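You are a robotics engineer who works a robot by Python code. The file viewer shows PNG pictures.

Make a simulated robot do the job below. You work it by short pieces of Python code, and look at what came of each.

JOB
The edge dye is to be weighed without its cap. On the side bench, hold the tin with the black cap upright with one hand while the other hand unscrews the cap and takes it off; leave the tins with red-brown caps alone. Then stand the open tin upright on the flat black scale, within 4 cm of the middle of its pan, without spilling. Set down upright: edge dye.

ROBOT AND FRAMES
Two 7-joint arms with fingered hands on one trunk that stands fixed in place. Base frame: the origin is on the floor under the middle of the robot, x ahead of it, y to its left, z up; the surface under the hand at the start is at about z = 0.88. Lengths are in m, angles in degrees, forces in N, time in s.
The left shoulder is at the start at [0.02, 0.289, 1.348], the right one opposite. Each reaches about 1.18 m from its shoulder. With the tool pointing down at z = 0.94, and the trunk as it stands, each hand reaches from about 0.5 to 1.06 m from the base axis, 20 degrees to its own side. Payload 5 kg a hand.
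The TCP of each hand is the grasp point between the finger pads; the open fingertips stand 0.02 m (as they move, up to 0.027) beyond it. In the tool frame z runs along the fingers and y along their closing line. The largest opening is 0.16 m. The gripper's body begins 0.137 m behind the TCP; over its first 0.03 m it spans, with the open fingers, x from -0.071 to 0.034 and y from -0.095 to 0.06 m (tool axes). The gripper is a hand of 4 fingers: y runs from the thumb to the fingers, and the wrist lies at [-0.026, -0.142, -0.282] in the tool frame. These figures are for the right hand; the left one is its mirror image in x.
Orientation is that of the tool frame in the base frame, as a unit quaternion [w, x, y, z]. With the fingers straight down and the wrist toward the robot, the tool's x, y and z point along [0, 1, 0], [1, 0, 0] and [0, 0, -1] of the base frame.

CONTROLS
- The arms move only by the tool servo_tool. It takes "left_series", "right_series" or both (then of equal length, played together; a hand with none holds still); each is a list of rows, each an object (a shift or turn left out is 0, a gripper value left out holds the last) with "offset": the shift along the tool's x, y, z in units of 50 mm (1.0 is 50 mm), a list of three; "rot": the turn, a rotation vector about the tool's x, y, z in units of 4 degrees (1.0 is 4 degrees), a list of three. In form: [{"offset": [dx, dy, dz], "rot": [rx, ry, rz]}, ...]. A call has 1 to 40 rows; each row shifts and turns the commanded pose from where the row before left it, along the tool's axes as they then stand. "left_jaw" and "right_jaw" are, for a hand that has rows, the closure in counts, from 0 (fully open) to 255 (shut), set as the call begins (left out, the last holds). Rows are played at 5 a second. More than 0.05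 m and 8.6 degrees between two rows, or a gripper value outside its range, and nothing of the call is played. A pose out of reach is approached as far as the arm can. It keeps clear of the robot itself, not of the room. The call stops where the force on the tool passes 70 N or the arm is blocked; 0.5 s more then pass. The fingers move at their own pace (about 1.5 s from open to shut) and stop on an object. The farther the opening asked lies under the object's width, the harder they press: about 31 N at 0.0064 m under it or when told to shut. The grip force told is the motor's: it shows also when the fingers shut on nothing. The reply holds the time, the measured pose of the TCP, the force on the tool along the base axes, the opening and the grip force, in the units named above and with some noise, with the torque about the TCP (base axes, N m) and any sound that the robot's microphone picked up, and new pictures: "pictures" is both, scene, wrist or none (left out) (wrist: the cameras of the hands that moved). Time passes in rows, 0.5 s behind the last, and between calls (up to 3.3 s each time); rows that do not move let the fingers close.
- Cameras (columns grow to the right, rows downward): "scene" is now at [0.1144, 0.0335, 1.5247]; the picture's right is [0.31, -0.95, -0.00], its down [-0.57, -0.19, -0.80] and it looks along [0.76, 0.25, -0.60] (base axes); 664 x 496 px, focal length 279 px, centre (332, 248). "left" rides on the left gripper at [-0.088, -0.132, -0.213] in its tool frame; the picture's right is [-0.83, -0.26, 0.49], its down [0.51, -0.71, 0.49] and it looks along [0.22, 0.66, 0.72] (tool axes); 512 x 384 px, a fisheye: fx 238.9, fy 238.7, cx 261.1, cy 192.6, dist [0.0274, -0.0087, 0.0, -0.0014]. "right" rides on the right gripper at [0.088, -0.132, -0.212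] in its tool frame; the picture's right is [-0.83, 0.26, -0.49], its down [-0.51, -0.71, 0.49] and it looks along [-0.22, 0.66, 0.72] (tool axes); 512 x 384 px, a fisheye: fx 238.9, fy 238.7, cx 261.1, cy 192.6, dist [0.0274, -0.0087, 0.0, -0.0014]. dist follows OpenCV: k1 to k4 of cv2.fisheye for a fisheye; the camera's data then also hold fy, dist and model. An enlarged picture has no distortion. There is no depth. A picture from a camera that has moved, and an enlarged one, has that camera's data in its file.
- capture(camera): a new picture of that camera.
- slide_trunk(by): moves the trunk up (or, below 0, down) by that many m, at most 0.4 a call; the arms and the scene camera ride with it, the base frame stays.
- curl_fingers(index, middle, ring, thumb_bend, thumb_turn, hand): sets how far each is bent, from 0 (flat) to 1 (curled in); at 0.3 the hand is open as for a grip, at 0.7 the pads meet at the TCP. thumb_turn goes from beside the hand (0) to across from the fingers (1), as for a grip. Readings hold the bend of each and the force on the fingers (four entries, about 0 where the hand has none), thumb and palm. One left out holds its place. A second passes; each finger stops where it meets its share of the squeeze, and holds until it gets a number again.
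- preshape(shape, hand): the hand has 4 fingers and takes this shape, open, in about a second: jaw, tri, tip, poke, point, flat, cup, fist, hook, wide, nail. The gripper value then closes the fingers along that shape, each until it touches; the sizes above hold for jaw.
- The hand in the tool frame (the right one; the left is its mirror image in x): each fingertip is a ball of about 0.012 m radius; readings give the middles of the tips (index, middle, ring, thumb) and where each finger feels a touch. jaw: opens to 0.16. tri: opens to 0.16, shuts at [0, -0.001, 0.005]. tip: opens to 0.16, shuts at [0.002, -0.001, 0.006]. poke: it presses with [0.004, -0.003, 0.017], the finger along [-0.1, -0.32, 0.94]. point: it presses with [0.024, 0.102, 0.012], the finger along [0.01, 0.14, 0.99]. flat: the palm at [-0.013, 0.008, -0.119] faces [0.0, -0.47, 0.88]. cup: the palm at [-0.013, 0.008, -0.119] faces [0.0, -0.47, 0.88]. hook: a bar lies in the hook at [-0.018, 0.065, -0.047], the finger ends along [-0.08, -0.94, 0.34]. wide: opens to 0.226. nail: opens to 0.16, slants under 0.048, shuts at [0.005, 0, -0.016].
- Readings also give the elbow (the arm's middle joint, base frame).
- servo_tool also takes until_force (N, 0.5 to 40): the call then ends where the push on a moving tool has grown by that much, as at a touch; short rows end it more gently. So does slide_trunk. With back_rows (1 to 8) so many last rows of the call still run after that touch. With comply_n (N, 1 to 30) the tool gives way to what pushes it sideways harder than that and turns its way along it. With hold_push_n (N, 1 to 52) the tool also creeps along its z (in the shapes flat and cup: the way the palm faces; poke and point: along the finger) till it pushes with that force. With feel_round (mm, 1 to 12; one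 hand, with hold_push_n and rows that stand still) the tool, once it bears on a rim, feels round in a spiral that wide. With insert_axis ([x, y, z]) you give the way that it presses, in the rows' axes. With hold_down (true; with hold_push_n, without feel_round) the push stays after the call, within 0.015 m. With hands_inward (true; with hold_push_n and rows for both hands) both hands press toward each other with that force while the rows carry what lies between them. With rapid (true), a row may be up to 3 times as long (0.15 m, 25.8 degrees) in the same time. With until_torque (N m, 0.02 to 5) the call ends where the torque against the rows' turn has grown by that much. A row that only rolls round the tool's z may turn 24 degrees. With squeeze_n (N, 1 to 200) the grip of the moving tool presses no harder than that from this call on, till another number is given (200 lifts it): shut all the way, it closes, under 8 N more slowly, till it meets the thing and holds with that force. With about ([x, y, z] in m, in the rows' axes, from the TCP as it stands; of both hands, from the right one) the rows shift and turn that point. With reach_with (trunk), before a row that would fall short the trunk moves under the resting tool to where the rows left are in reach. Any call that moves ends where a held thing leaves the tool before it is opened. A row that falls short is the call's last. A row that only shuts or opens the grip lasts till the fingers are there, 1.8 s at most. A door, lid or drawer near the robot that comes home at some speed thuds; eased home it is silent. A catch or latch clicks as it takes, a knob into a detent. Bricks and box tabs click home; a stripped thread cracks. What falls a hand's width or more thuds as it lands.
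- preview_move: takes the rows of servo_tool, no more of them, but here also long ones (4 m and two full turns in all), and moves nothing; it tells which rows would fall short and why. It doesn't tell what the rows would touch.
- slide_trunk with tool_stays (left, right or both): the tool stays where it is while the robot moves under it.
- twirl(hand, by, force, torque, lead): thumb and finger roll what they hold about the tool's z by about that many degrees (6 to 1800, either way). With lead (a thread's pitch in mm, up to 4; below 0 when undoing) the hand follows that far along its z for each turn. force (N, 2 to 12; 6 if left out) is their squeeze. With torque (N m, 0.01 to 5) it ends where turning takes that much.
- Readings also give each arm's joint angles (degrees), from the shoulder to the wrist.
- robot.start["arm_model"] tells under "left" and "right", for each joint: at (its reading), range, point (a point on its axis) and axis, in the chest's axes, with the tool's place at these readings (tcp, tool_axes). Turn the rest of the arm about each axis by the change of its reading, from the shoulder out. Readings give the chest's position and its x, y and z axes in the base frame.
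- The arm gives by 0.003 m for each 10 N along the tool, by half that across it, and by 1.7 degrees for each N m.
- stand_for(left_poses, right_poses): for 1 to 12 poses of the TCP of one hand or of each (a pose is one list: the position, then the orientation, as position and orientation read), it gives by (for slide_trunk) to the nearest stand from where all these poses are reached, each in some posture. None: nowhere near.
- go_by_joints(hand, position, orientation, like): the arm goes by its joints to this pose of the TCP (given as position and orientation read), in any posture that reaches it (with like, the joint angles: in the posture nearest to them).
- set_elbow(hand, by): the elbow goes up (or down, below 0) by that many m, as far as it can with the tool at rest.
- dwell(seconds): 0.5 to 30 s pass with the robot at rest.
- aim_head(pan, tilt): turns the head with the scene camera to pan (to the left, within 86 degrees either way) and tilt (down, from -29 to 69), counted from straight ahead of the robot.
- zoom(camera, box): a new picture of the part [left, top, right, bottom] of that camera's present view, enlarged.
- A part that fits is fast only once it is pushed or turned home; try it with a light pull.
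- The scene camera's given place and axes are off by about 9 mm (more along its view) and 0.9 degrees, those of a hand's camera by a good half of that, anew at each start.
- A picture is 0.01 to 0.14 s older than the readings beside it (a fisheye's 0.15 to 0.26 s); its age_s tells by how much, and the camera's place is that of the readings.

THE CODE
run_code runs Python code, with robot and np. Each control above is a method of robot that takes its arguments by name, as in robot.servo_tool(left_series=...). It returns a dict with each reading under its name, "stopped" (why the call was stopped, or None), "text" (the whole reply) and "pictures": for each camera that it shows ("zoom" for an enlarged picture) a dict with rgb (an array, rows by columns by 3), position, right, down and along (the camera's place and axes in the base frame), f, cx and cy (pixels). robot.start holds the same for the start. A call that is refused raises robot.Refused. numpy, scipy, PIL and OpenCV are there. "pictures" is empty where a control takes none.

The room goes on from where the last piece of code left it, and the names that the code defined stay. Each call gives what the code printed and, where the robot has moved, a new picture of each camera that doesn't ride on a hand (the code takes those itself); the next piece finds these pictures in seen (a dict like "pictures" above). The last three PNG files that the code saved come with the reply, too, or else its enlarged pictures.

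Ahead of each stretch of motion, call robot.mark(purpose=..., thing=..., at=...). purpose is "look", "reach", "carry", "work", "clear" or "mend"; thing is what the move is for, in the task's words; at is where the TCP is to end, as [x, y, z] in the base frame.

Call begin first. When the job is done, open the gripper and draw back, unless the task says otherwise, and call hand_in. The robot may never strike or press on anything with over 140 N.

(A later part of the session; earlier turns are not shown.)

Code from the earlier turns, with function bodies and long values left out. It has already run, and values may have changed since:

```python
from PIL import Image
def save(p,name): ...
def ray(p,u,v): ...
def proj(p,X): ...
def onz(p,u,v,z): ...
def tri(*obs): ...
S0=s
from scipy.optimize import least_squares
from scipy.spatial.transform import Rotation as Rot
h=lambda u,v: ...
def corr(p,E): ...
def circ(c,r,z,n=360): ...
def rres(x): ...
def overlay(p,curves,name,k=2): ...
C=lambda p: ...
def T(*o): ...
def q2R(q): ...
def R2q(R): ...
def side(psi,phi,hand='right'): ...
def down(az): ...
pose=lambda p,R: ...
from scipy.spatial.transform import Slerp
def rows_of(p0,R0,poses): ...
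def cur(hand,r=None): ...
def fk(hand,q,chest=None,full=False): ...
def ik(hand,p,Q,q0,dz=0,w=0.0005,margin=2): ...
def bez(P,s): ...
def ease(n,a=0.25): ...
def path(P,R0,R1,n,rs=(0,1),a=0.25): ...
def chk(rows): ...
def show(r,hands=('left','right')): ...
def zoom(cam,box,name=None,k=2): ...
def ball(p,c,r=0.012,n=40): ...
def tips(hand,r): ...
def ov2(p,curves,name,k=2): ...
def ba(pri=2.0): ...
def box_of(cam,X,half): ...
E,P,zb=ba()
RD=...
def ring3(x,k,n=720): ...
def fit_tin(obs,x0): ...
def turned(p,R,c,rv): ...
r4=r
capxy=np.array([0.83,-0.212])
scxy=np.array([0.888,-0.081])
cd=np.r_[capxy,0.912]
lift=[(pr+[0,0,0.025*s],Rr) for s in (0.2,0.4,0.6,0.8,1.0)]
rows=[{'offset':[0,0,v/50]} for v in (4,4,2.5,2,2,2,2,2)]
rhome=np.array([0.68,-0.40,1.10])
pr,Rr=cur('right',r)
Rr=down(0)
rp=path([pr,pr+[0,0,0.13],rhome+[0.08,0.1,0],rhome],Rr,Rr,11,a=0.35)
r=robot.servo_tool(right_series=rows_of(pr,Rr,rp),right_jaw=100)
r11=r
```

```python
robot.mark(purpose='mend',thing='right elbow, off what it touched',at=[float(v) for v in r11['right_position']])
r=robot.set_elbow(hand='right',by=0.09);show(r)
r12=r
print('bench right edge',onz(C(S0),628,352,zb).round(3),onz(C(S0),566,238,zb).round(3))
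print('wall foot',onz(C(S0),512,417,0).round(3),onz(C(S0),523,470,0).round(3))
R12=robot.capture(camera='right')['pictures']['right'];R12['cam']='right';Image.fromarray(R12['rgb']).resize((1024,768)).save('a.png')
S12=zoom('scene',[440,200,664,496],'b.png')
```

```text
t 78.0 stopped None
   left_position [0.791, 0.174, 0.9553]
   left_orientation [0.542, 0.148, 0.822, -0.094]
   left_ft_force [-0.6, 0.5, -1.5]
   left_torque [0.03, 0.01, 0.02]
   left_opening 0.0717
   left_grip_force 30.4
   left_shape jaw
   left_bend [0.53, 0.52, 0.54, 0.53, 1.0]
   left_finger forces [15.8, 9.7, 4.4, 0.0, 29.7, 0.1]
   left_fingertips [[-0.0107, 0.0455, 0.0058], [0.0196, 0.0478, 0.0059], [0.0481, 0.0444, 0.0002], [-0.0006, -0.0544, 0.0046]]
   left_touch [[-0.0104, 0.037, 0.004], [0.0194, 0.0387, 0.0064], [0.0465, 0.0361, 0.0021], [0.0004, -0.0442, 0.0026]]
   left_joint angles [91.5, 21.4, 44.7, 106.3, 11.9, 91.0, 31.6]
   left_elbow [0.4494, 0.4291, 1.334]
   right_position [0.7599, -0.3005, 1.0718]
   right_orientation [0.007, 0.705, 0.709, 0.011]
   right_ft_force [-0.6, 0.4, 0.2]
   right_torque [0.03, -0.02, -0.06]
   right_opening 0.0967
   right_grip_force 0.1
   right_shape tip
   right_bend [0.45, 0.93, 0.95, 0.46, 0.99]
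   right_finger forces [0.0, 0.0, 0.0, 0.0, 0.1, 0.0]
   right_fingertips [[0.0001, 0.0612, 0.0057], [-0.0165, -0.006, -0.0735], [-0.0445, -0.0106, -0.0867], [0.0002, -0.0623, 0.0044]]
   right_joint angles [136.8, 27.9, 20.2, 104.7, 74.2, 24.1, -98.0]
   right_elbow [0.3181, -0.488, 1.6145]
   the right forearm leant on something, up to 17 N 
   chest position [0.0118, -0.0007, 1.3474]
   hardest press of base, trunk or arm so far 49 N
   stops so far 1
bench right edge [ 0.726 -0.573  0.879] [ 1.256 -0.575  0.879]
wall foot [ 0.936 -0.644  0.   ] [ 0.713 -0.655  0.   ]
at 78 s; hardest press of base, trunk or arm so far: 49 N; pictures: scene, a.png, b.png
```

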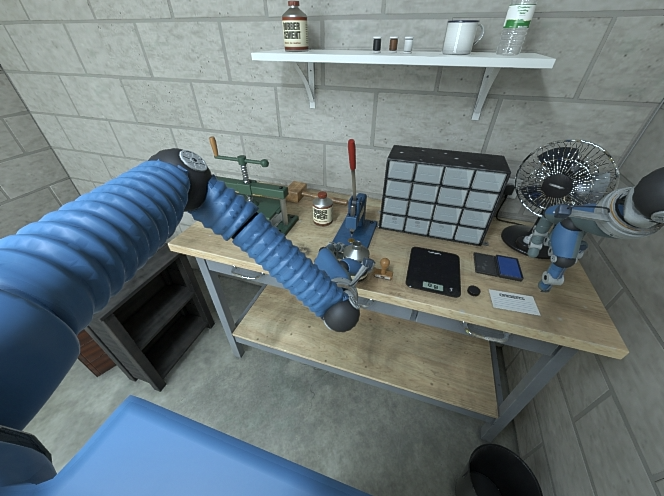

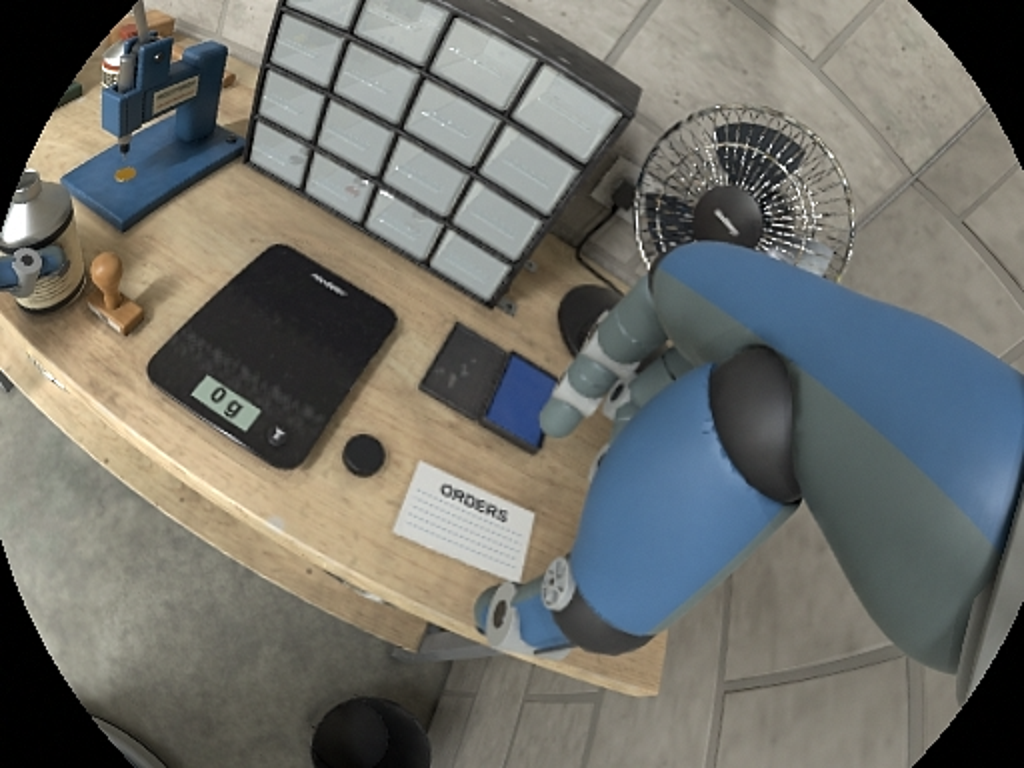

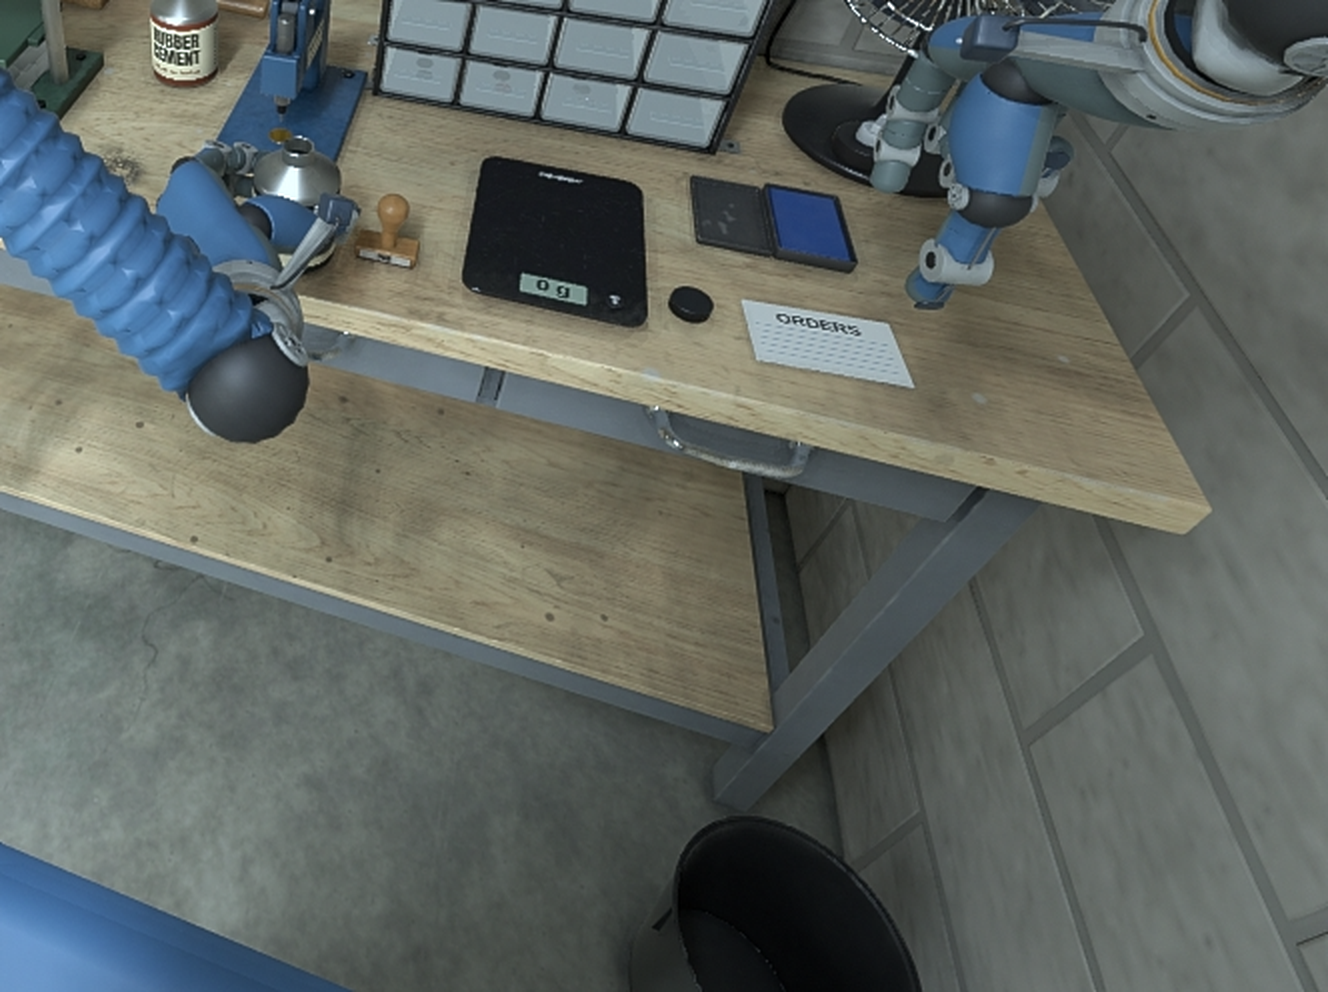

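```python
pl,Rl=cur('left',r12)
L12=zoom('left',[215,160,365,310])
off=np.array([0.7877,0.1751])-np.array(r4['left_position'][:2])   # tin axis from TCP
goal=np.r_[scxy-off,0.954+0.016+0.012]
print(off,goal)
def spline_path(Wp,R0,R1,n,a=0.35):
    from scipy.interpolate import BSpline
    Wp=np.array(Wp);k=3;m=len(Wp);t=np.r_[[0]*k,np.linspace(0,1,m-k+1),[1]*k]
    pts=BSpline(t,Wp,k)(np.linspace(0,1,600));L=np.r_[0,np.cumsum(np.linalg.norm(np.diff(pts,axis=0),axis=1))]
    sl=Slerp([0,1],Rot.from_matrix([R0,R1]))
    return [(np.array([np.interp(s*L[-1],L,pts[:,i]) for i in range(3)]),sl(float(min(s,1))).as_matrix()) for s in ease(n,a)]
H=1.068
lp=spline_path([pl,pl+[0,0,0.06],[pl[0],pl[1],H],[0.83,0.06,H],[goal[0],goal[1],H-0.005],goal+[0,0,0.04],goal],Rl,Rl,24,a=0.4)
knob=P['stamp']
hand=np.array([[0.048,0.045,0],[0.048,0.06,-0.03],[0.05,0.07,-0.06],[0.055,0.06,-0.11],[0.06,0.03,-0.14],[0.06,-0.03,-0.16],[0.06,-0.08,-0.17],[0,-0.055,0.005],[0,-0.07,-0.03],[0.01,-0.08,-0.1]])
for p,R in lp:
    axy=p[:2]+off; bz=p[2]-0.075
    dr=max(0,np.linalg.norm(knob[:2]-axy)-0.0426); dz=max(0,bz-knob[2]); 
    print(p.round(3),'tin-knob',round(np.hypot(dr,dz)-0.015,3),'hand-knob',round(np.linalg.norm(p+hand@R.T-knob,axis=1).min()-0.035,3))
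lr=rows_of(pl,Rl,lp);print(chk(lr),robot.preview_move(left_series=lr)['text'])
```

```text
[-0.0039 -0.0004] [ 0.8919 -0.0806  0.982 ]
[0.791 0.174 0.957] tin-knob 0.039 hand-knob 0.019
[0.791 0.174 0.961] tin-knob 0.039 hand-knob 0.02
[0.791 0.174 0.969] tin-knob 0.039 hand-knob 0.023
[0.791 0.174 0.979] tin-knob 0.039 hand-knob 0.029
[0.791 0.174 0.993] tin-knob 0.038 hand-knob 0.037
[0.791 0.173 1.01 ] tin-knob 0.038 hand-knob 0.049
[0.792 0.17  1.029] tin-knob 0.037 hand-knob 0.064
[0.795 0.161 1.049] tin-knob 0.037 hand-knob 0.078
[0.803 0.14  1.062] tin-knob 0.034 hand-knob 0.086
[0.812 0.113 1.066] tin-knob 0.035 hand-knob 0.081
[0.822 0.086 1.067] tin-knob 0.037 hand-knob 0.065
[0.832 0.059 1.067] tin-knob 0.036 hand-knob 0.055
[0.843 0.032 1.067] tin-knob 0.038 hand-knob 0.053
[0.854 0.005 1.065] tin-knob 0.051 hand-knob 0.06
[ 0.866 -0.021  1.063] tin-knob 0.071 hand-knob 0.065
[ 0.876 -0.044  1.058] tin-knob 0.091 hand-knob 0.068
[ 0.884 -0.063  1.05 ] tin-knob 0.108 hand-knob 0.071
[ 0.89  -0.075  1.036] tin-knob 0.117 hand-knob 0.068
[ 0.891 -0.079  1.02 ] tin-knob 0.12 hand-knob 0.06
[ 0.892 -0.08   1.006] tin-knob 0.121 hand-knob 0.051
[ 0.892 -0.081  0.996] tin-knob 0.122 hand-knob 0.044
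[ 0.892 -0.081  0.988] tin-knob 0.122 hand-knob 0.04
[ 0.892 -0.081  0.984] tin-knob 0.122 hand-knob 0.037
[ 0.892 -0.081  0.982] tin-knob 0.122 hand-knob 0.037
(np.float64(29.0), np.float64(0.0)) every row is in reach
left fingertips at the last pose, as now bent (base frame): [[0.918, -0.04, 0.989], [0.907, -0.034, 0.962], [0.891, -0.031, 0.937], [0.878, -0.132, 0.979]]
at 78 s; hardest press of base, trunk or arm so far: 49 N; pictures: scene, 133_zoom.png
```

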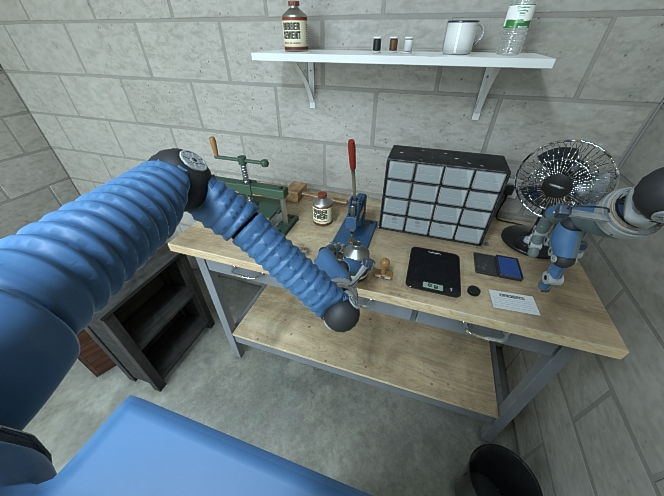

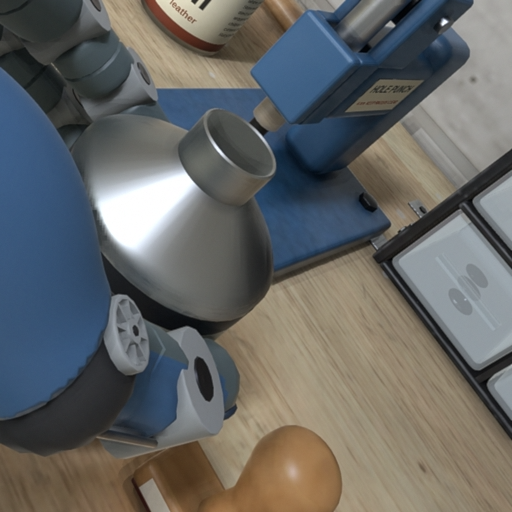

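```python
robot.mark(purpose='carry',thing='open tin of edge dye',at=[float(goal[0]),float(goal[1]),0.970])
r=robot.servo_tool(left_series=lr);show(r,('left',))
r13=r
```

```text
t 83.8 stopped None
   left_position [0.8912, -0.0809, 0.9805]
   left_orientation [0.542, 0.148, 0.822, -0.094]
   left_ft_force [-0.2, 0.1, -2.6]
   left_torque [-0.01, 0.01, -0.02]
   left_opening 0.0721
   left_grip_force 30.7
   left_shape jaw
   left_bend [0.53, 0.52, 0.54, 0.52, 1.0]
   left_finger forces [16.2, 9.1, 4.9, 0.0, 29.7, 0.1]
   left_fingertips [[-0.01, 0.0464, 0.0059], [0.0195, 0.0484, 0.0064], [0.0471, 0.0454, 0.0004], [0.0001, -0.0543, 0.005]]
   left_touch [[-0.0091, 0.0367, 0.0042], [0.0189, 0.0391, 0.0051], [0.047, 0.0357, 0.003], [0.0007, -0.044, 0.0029]]
   left_joint angles [85.4, -6.7, 55.3, 69.6, 25.5, 83.7, 18.8]
   left_elbow [0.4591, 0.2086, 1.296]
   left joints allow a turn about the tool's z of [250.0, -230.0]
   chest position [0.0123, -0.0027, 1.3513]
   hardest press of base, trunk or arm so far 49 N
   stops so far 1
at 84 s; hardest press of base, trunk or arm so far: 49 N; pictures: scene
```

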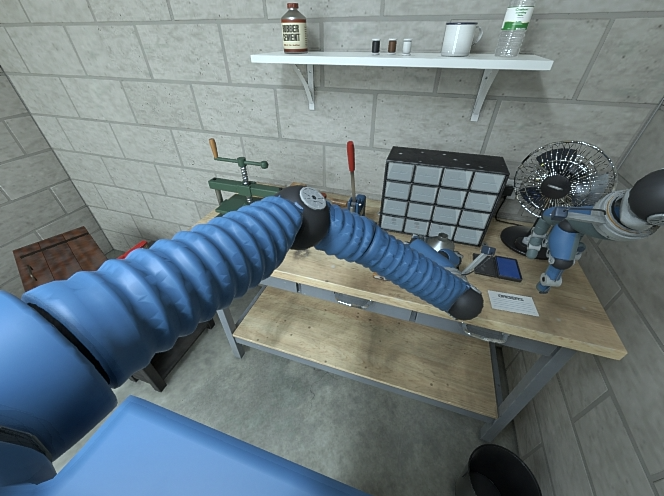

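```python
L13=zoom('left',[215,160,365,310],'a.png')
R13=zoom('right',box_of('right',np.r_[scxy,0.96],65),'b.png')
S13=zoom('scene',box_of('scene',np.r_[scxy,0.95],50),'c.png')
```

```text
at 84 s; hardest press of base, trunk or arm so far: 49 N; pictures: a.png, b.png, c.png
```

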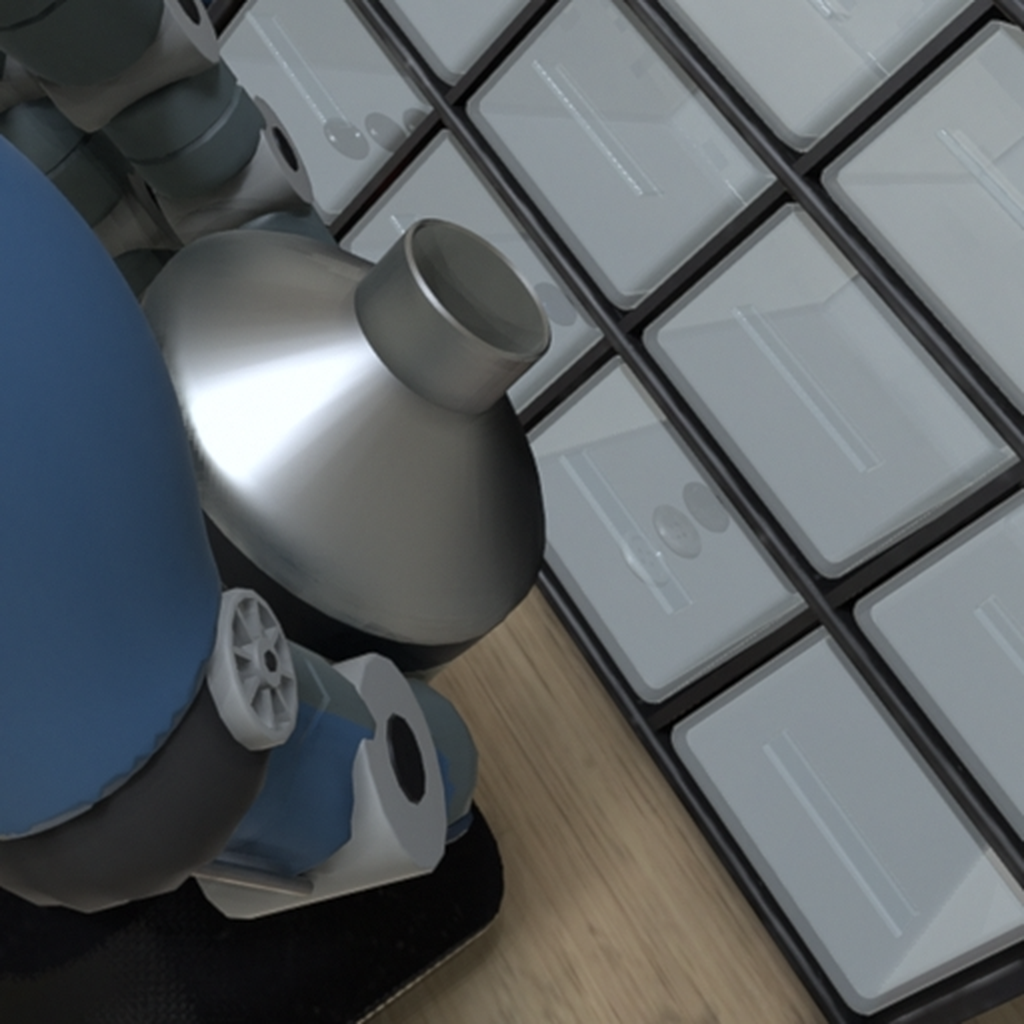

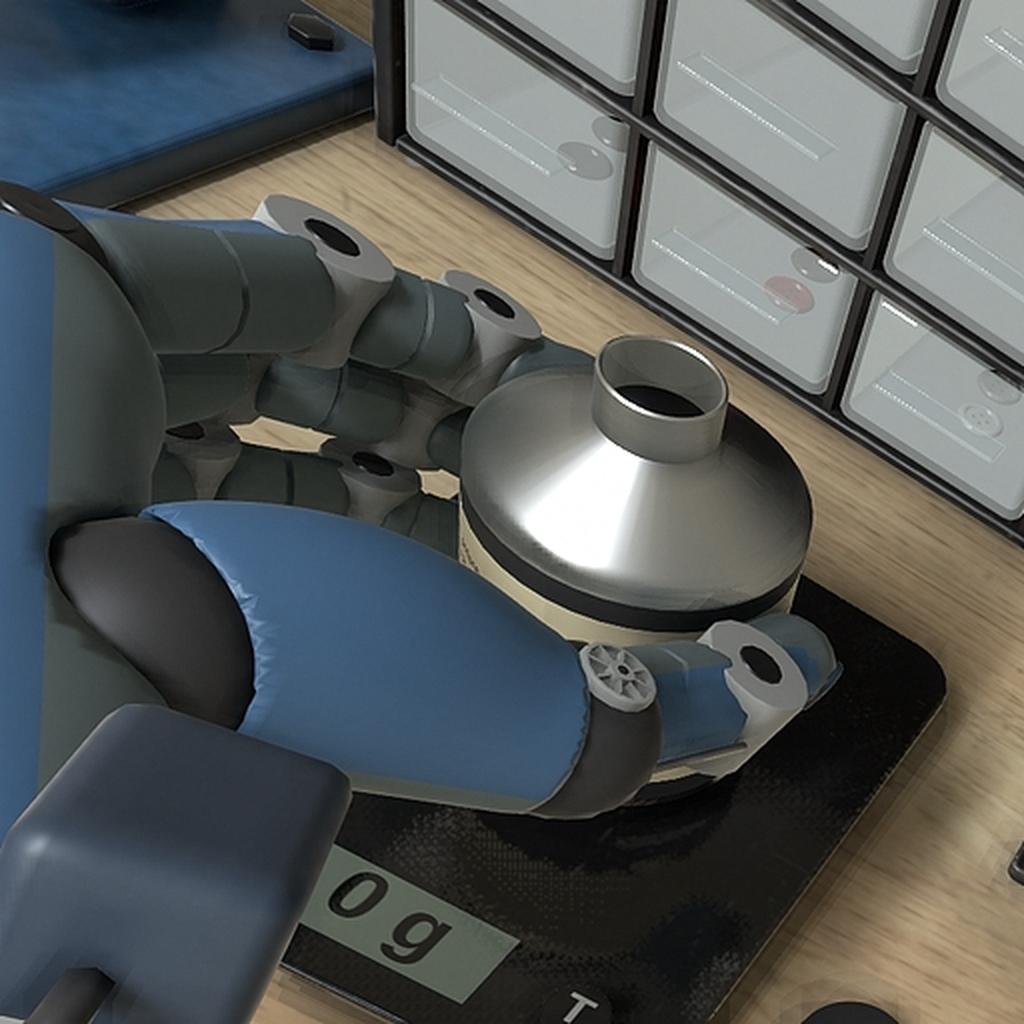

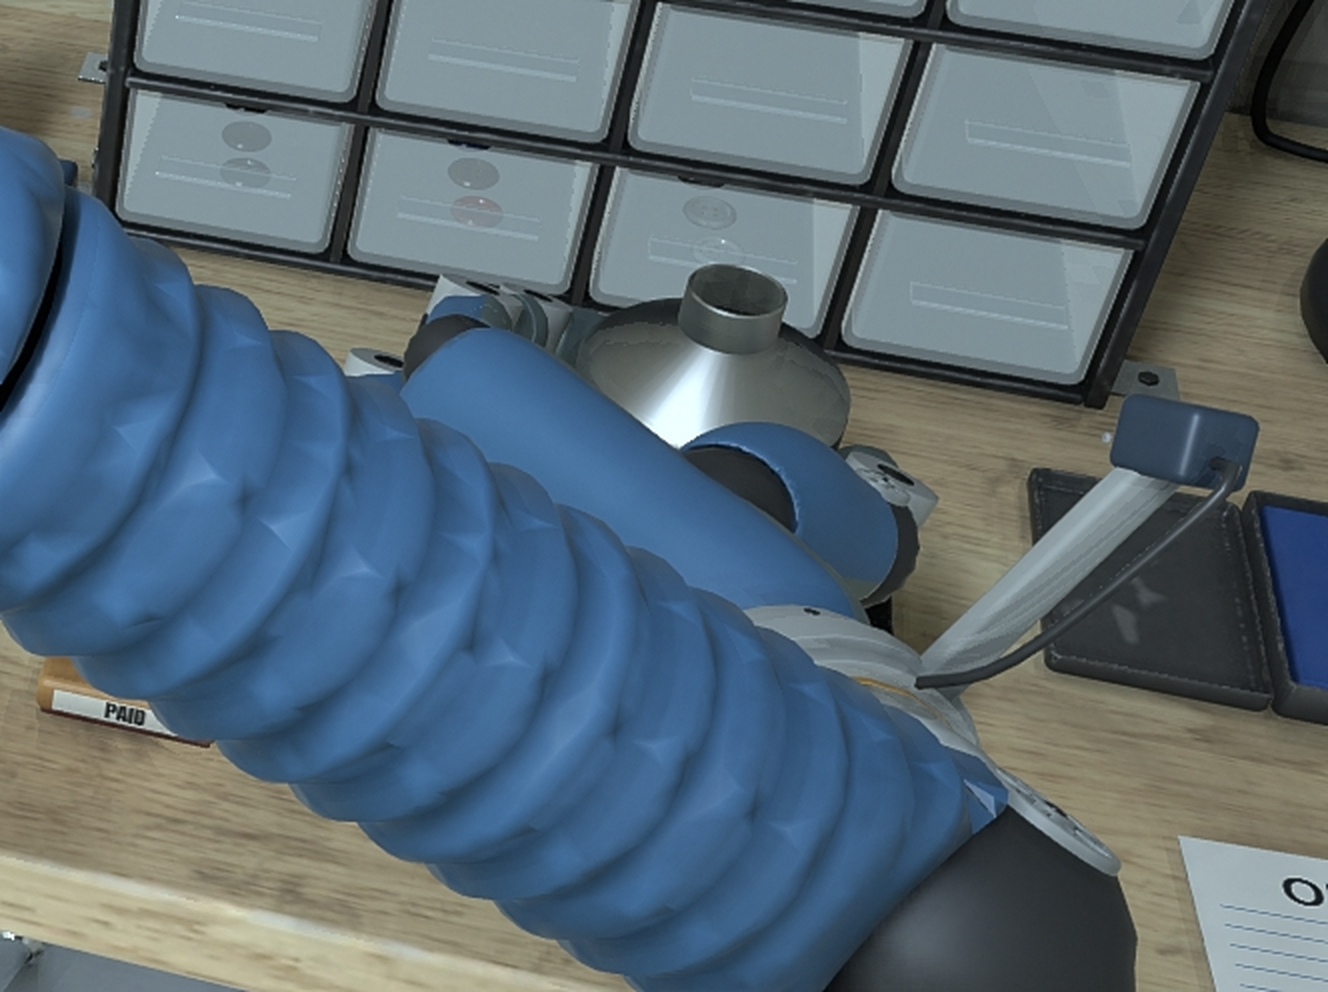

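```python
pl,Rl=cur('left',r13)
R2_=Rl@Rot.from_rotvec([0,np.radians(0.7),0]).as_matrix()
ps=[(pl-[0,0,d/1000],R2_) for d in (3,6,8,10,11.5,13,14.5,16,17.5)]
r=robot.servo_tool(left_series=rows_of(pl,Rl,ps),until_force=3.0);show(r,('left',))
r14=r
```

```text
t 85.4 stopped stopped in row 6 (left hand): the force on the tool changed by as much as was asked; the commanded pose now lies on the row's line, as far along as the tool got
   left_position [0.8931, -0.08, 0.9723]
   left_orientation [0.536, 0.15, 0.826, -0.092]
   left_ft_force [0.1, -0.5, -1.5]
   left_torque [0.02, -0.03, 0.0]
   left_opening 0.0721
   left_grip_force 31.1
   left_shape jaw
   left_bend [0.53, 0.52, 0.54, 0.52, 1.0]
   left_finger forces [16.0, 9.1, 4.9, 0.0, 29.9, 0.0]
   left_fingertips [[-0.01, 0.0464, 0.0059], [0.0196, 0.0484, 0.0056], [0.0471, 0.0454, 0.0004], [0.0001, -0.0543, 0.005]]
   left_touch [[-0.009, 0.0374, 0.0037], [0.019, 0.0392, 0.0062], [0.0471, 0.0361, 0.0016], [0.0021, -0.0441, 0.0023]]
   left_joint angles [84.9, -7.0, 55.0, 68.6, 25.9, 83.1, 18.2]
   left_elbow [0.4573, 0.2057, 1.2941]
   left joints allow a turn about the tool's z of [250.0, -230.0]
   chest position [0.0123, -0.0027, 1.3513]
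   hardest press of base, trunk or arm so far 49 N
   stops so far 1
   stopped in row 6 (left hand) the force on the tool changed by as much as was asked; the commanded pose now lies on the row's line, as far along as the tool got
at 85 s; hardest press of base, trunk or arm so far: 49 N; pictures: scene
```

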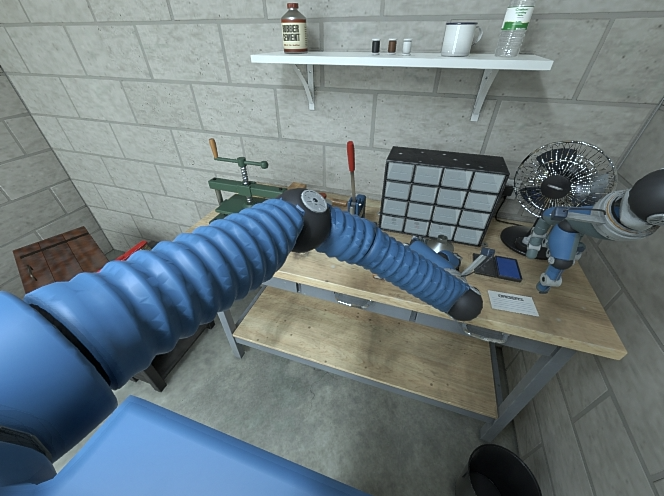

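```python
R14=zoom('right',box_of('right',np.r_[scxy-[0.03,0],0.92],65),'b.png')
```

```text
at 85 s; hardest press of base, trunk or arm so far: 49 N; pictures: b.png
```

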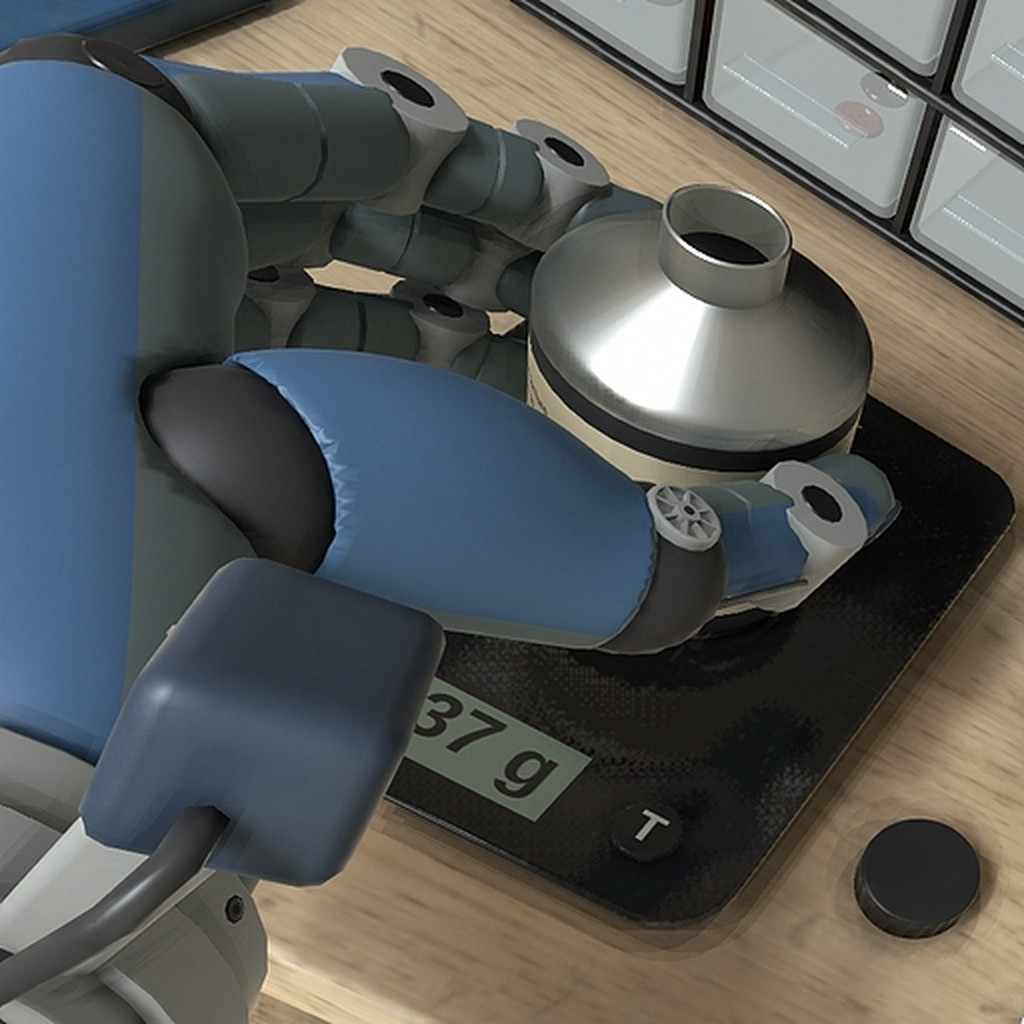

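```python
pl,Rl=cur('left',r14)
fwd=np.array([np.cos(np.radians(-20)),np.sin(np.radians(-20)),0])
lhome=pl-0.19*fwd+[0,0.05,0.15]
lp=path([pl,pl-0.06*fwd+[0,0,0.05],pl-0.13*fwd+[0,0,0.12],lhome],Rl,Rl,11,a=0.4)
ho=np.array([[0.048,0.075,0],[0.048,0.085,-0.03],[0.05,0.09,-0.06],[0.055,0.065,-0.11],[0.06,0.03,-0.14]])
print(min(np.linalg.norm(p+ho@R.T-knob,axis=1).min()-0.032 for p,R in [(pl,Rl)]+lp))
lr=rows_of(pl,Rl,lp);pv=robot.preview_move(left_series=lr)['text'];print(pv)
robot.mark(purpose='clear',thing='open tin of edge dye',at=[float(v) for v in lhome])
r=robot.servo_tool(left_series=[{}],left_jaw=50);show(r,('left',))
if r['stopped'] is None and r['left_opening']>0.115 and 'every row' in pv:
    r=robot.servo_tool(left_series=lr);show(r)
r15=r
```

```text
0.024141384508324898
every row is in reach
left fingertips at the last pose, as now bent (base frame): [[0.738, 0.076, 1.129], [0.728, 0.082, 1.102], [0.711, 0.085, 1.079], [0.699, -0.016, 1.12]]
t 87.0 stopped None
   left_position [0.8933, -0.0798, 0.9724]
   left_orientation [0.537, 0.149, 0.825, -0.092]
   left_ft_force [-0.1, -0.2, -1.0]
   left_mean force [-0.08, 0.08, -0.53]
   left_torque [-0.01, 0.0, 0.0]
   left_opening 0.1297
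   left_grip_force 0.1
   left_shape jaw
   left_bend [0.38, 0.38, 0.38, 0.37, 0.98]
   left_finger forces [0.0, 0.0, 0.1, 0.0, 0.0, 0.1]
   left_fingertips [[-0.0101, 0.0766, 0.0071], [0.0196, 0.0757, 0.0063], [0.048, 0.0771, -0.0002], [-0.0001, -0.0772, 0.0044]]
   left_joint angles [84.9, -7.0, 55.1, 68.5, 25.9, 83.0, 18.2]
   left_elbow [0.4573, 0.2057, 1.2941]
   left joints allow a turn about the tool's z of [250.0, -230.0]
   chest position [0.012, -0.0027, 1.3513]
   hardest press of base, trunk or arm so far 49 N
   stops so far 1
t 89.7 stopped None
   left_position [0.7133, 0.0355, 1.1225]
   left_orientation [0.537, 0.151, 0.825, -0.094]
   left_ft_force [-0.1, 0.1, -0.7]
   left_torque [-0.01, 0.0, -0.01]
   left_opening 0.1292
   left_grip_force 0.0
   left_shape jaw
   left_bend [0.38, 0.38, 0.38, 0.38, 0.98]
   left_finger forces [0.0, 0.0, 0.1, 0.1, 0.0, 0.0]
   left_fingertips [[-0.0101, 0.0766, 0.0071], [0.0196, 0.0757, 0.0063], [0.048, 0.0777, -0.0005], [-0.0001, -0.0772, 0.0044]]
   left_joint angles [103.0, 10.9, 58.2, 118.5, 32.3, 106.6, 27.4]
   left_elbow [0.4557, 0.345, 1.4329]
   right_position [0.7599, -0.3018, 1.0719]
   right_orientation [0.007, 0.705, 0.709, 0.011]
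   right_ft_force [0.0, 0.0, -0.2]
   right_torque [0.01, -0.01, -0.02]
   right_opening 0.0967
   right_grip_force 0.0
   right_shape tip
   right_bend [0.45, 0.93, 0.95, 0.46, 0.99]
   right_finger forces [0.0, 0.0, 0.0, 0.1, 0.0, 0.1]
   right_fingertips [[0.0001, 0.0612, 0.0057], [-0.0165, -0.006, -0.0735], [-0.0445, -0.0106, -0.0867], [0.0002, -0.0623, 0.0044]]
   right_joint angles [136.1, 27.7, 20.4, 104.6, 73.3, 24.4, -97.1]
   right_elbow [0.3211, -0.4878, 1.6191]
   left joints allow a turn about the tool's z of [270.0, -230.0]
   chest position [0.01, -0.0023, 1.3504]
   hardest press of base, trunk or arm so far 49 N
   stops so far 1
at 90 s; hardest press of base, trunk or arm so far: 49 N; pictures: scene
```

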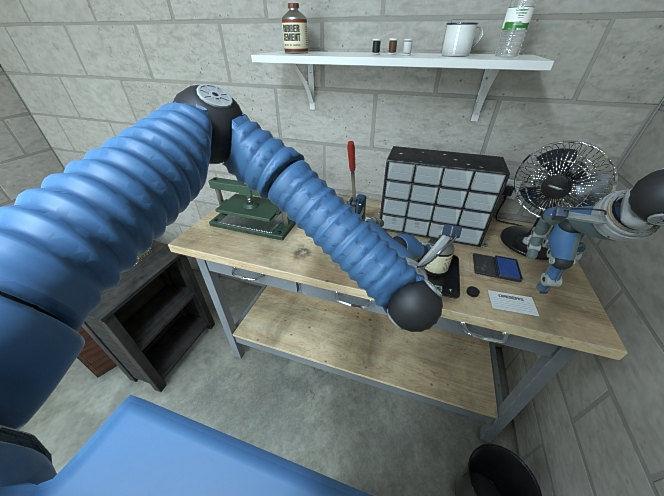

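```python
R15=zoom('right',box_of('right',np.r_[scxy-[0.01,0],0.93],80),'a.png')
L15=zoom('left',box_of('left',np.r_[scxy-[0.01,0],0.93],70),'b.png')
S15=zoom('scene',[190,130,630,370],'c.png')
```

```text
Traceback (most recent call last):
  File "code39", line 3, in <module>
    L15=zoom('left',box_of('left',np.r_[scxy-[0.01,0],0.93],70),'b.png')
  File "code13", line 3, in zoom
    p=robot.zoom(camera=cam,box=box)['pictures']['zoom'];p['cam']=cam
      ~~~~~~~~~~^^^^^^^^^^^^^^^^^^^^
Refused: 390 is not a number from 0 to 384
at 90 s; hardest press of base, trunk or arm so far: 49 N; pictures: a.png
```

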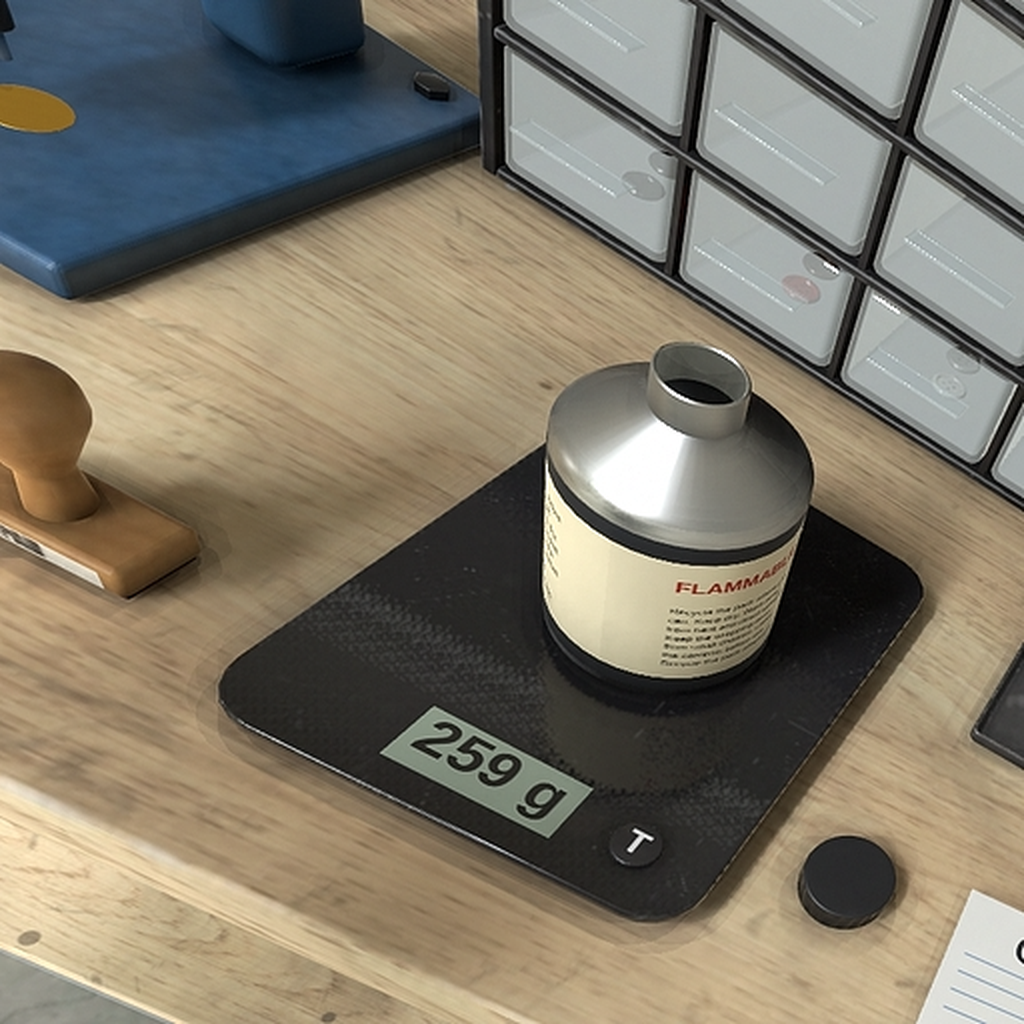

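```python
o=[(R15,'tt',[(548,470),(580,512),(640,541),(700,549),(760,543),(800,520)]),(R15,'tb',[(552,492),(590,532),(650,558),(705,566),(760,557),(798,535)]),(R15,'bt',[(548,620),(590,657),(640,675),(690,679),(740,664)])]
def rs(x):
    return np.array([np.linalg.norm(onz(C(p),*h(*a),0.896+0.135+RD[k][1])[:2]-x)-RD[k][0] for p,k,pts in o for a in pts])
f=least_squares(rs,scxy);print('tin axis',f.x.round(4),'rms mm',(f.fun.std()*1000).round(1))
cor=[onz(C(R15),*h(*a),0.896) for a in [(207,690),(672,932),(935,577)]];mid=(cor[0]+cor[2])/2
print('scale corners',np.round(cor,3),'mid',mid.round(4),'dist',np.linalg.norm(f.x-mid[:2]).round(4),np.linalg.norm(f.x-[0.8785,-0.0803]).round(4))
print('stamp now',proj(C(R15),P['stamp'])*2)
S15=zoom('scene',[190,130,630,370],'c.png')
Lf=robot.capture(camera='left')['pictures']['left'];Image.fromarray(Lf['rgb']).resize((1024,768),Image.LANCZOS).save('a.png')
Rf=robot.capture(camera='right')['pictures']['right'];Image.fromarray(Rf['rgb']).resize((1024,768),Image.LANCZOS).save('b.png')
```

```text
tin axis [ 0.8872 -0.0813] rms mm 0.7
scale corners [[ 0.774  0.002  0.896]
 [ 0.771 -0.163  0.896]
 [ 0.989 -0.162  0.896]] mid [ 0.8814 -0.0803  0.896 ] dist 0.0058 0.0087
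stamp now [[ 16.45033462 402.79462131]]
at 90 s; hardest press of base, trunk or arm so far: 49 N; pictures: c.png, a.png, b.png
```

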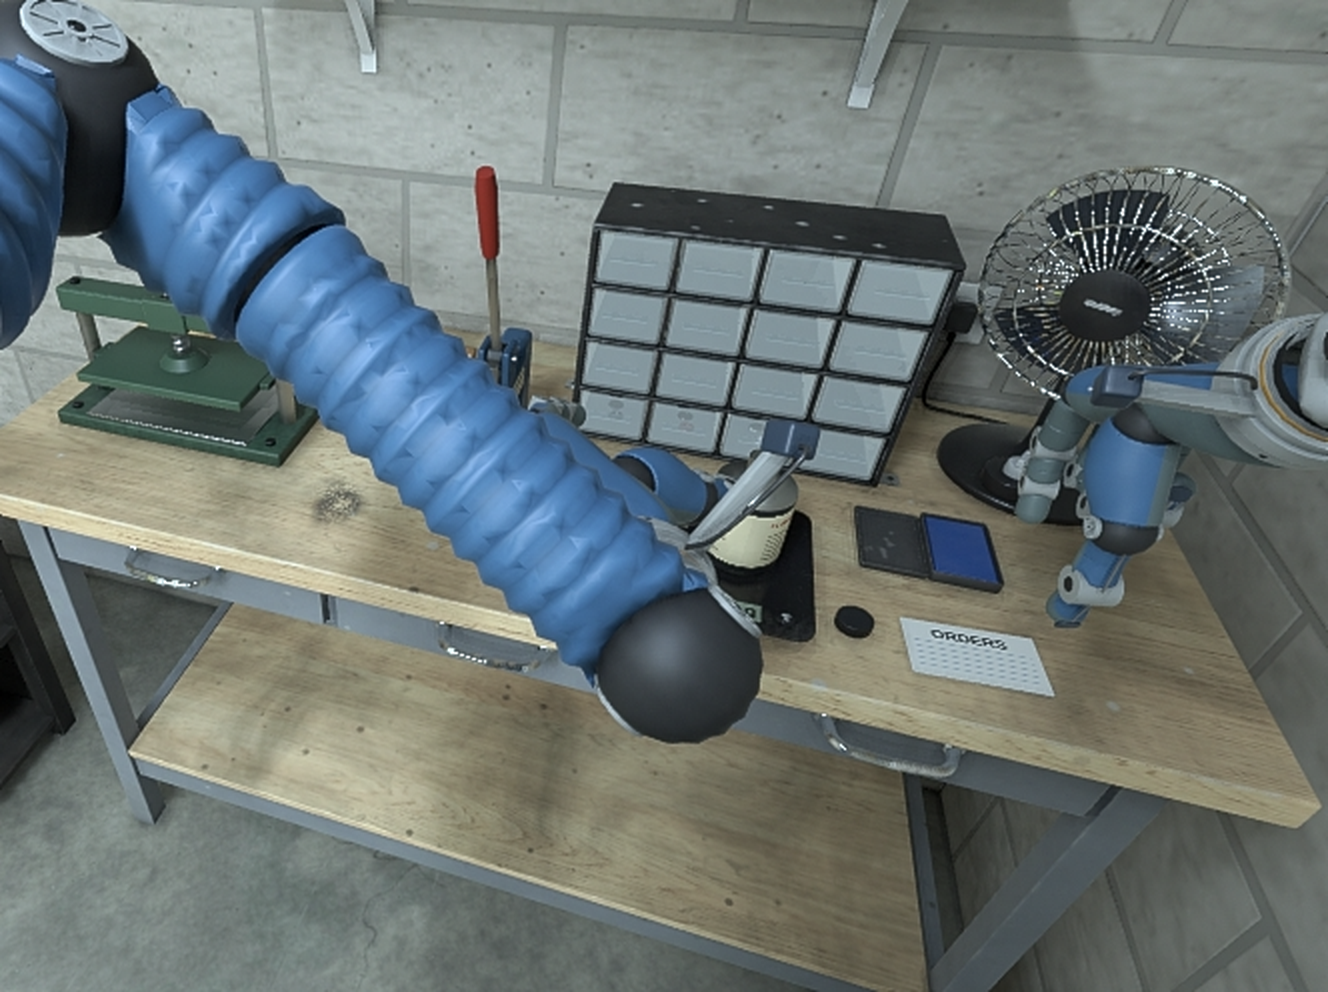

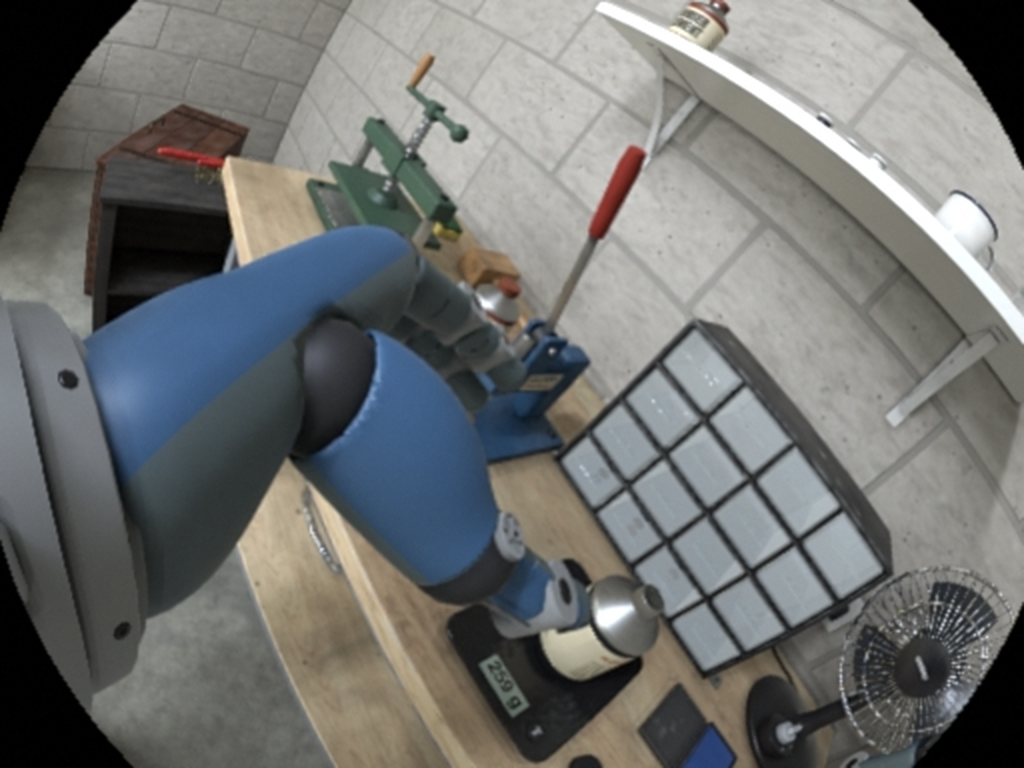

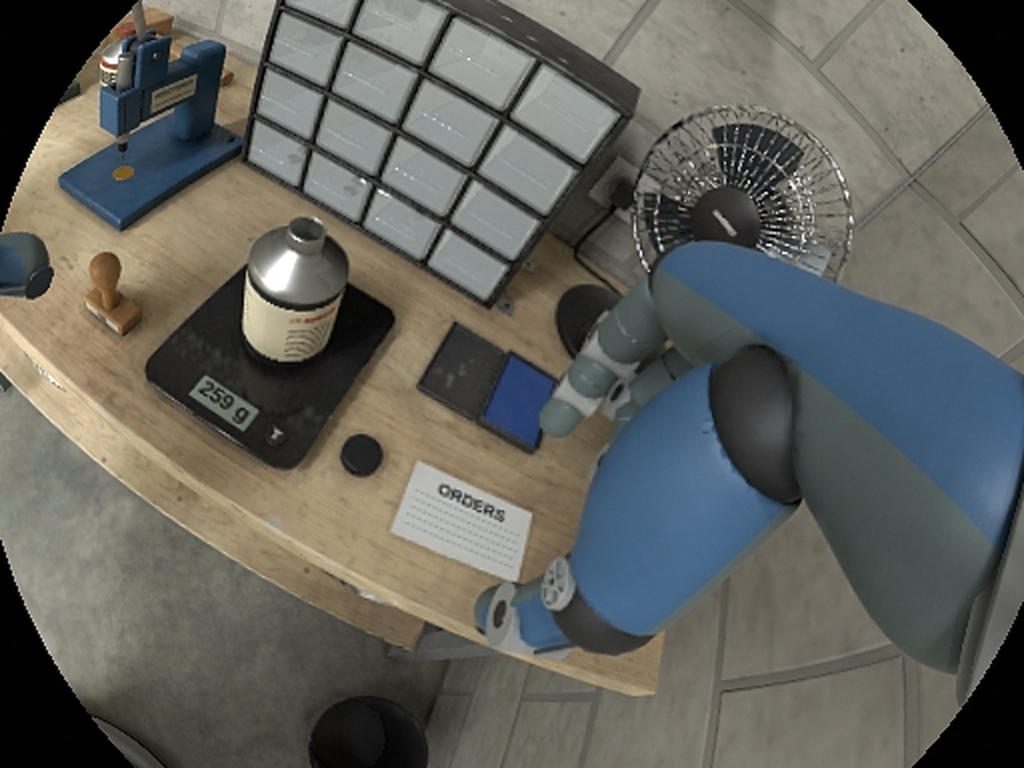

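Request:
hand_in()

```text
Handed in.
```

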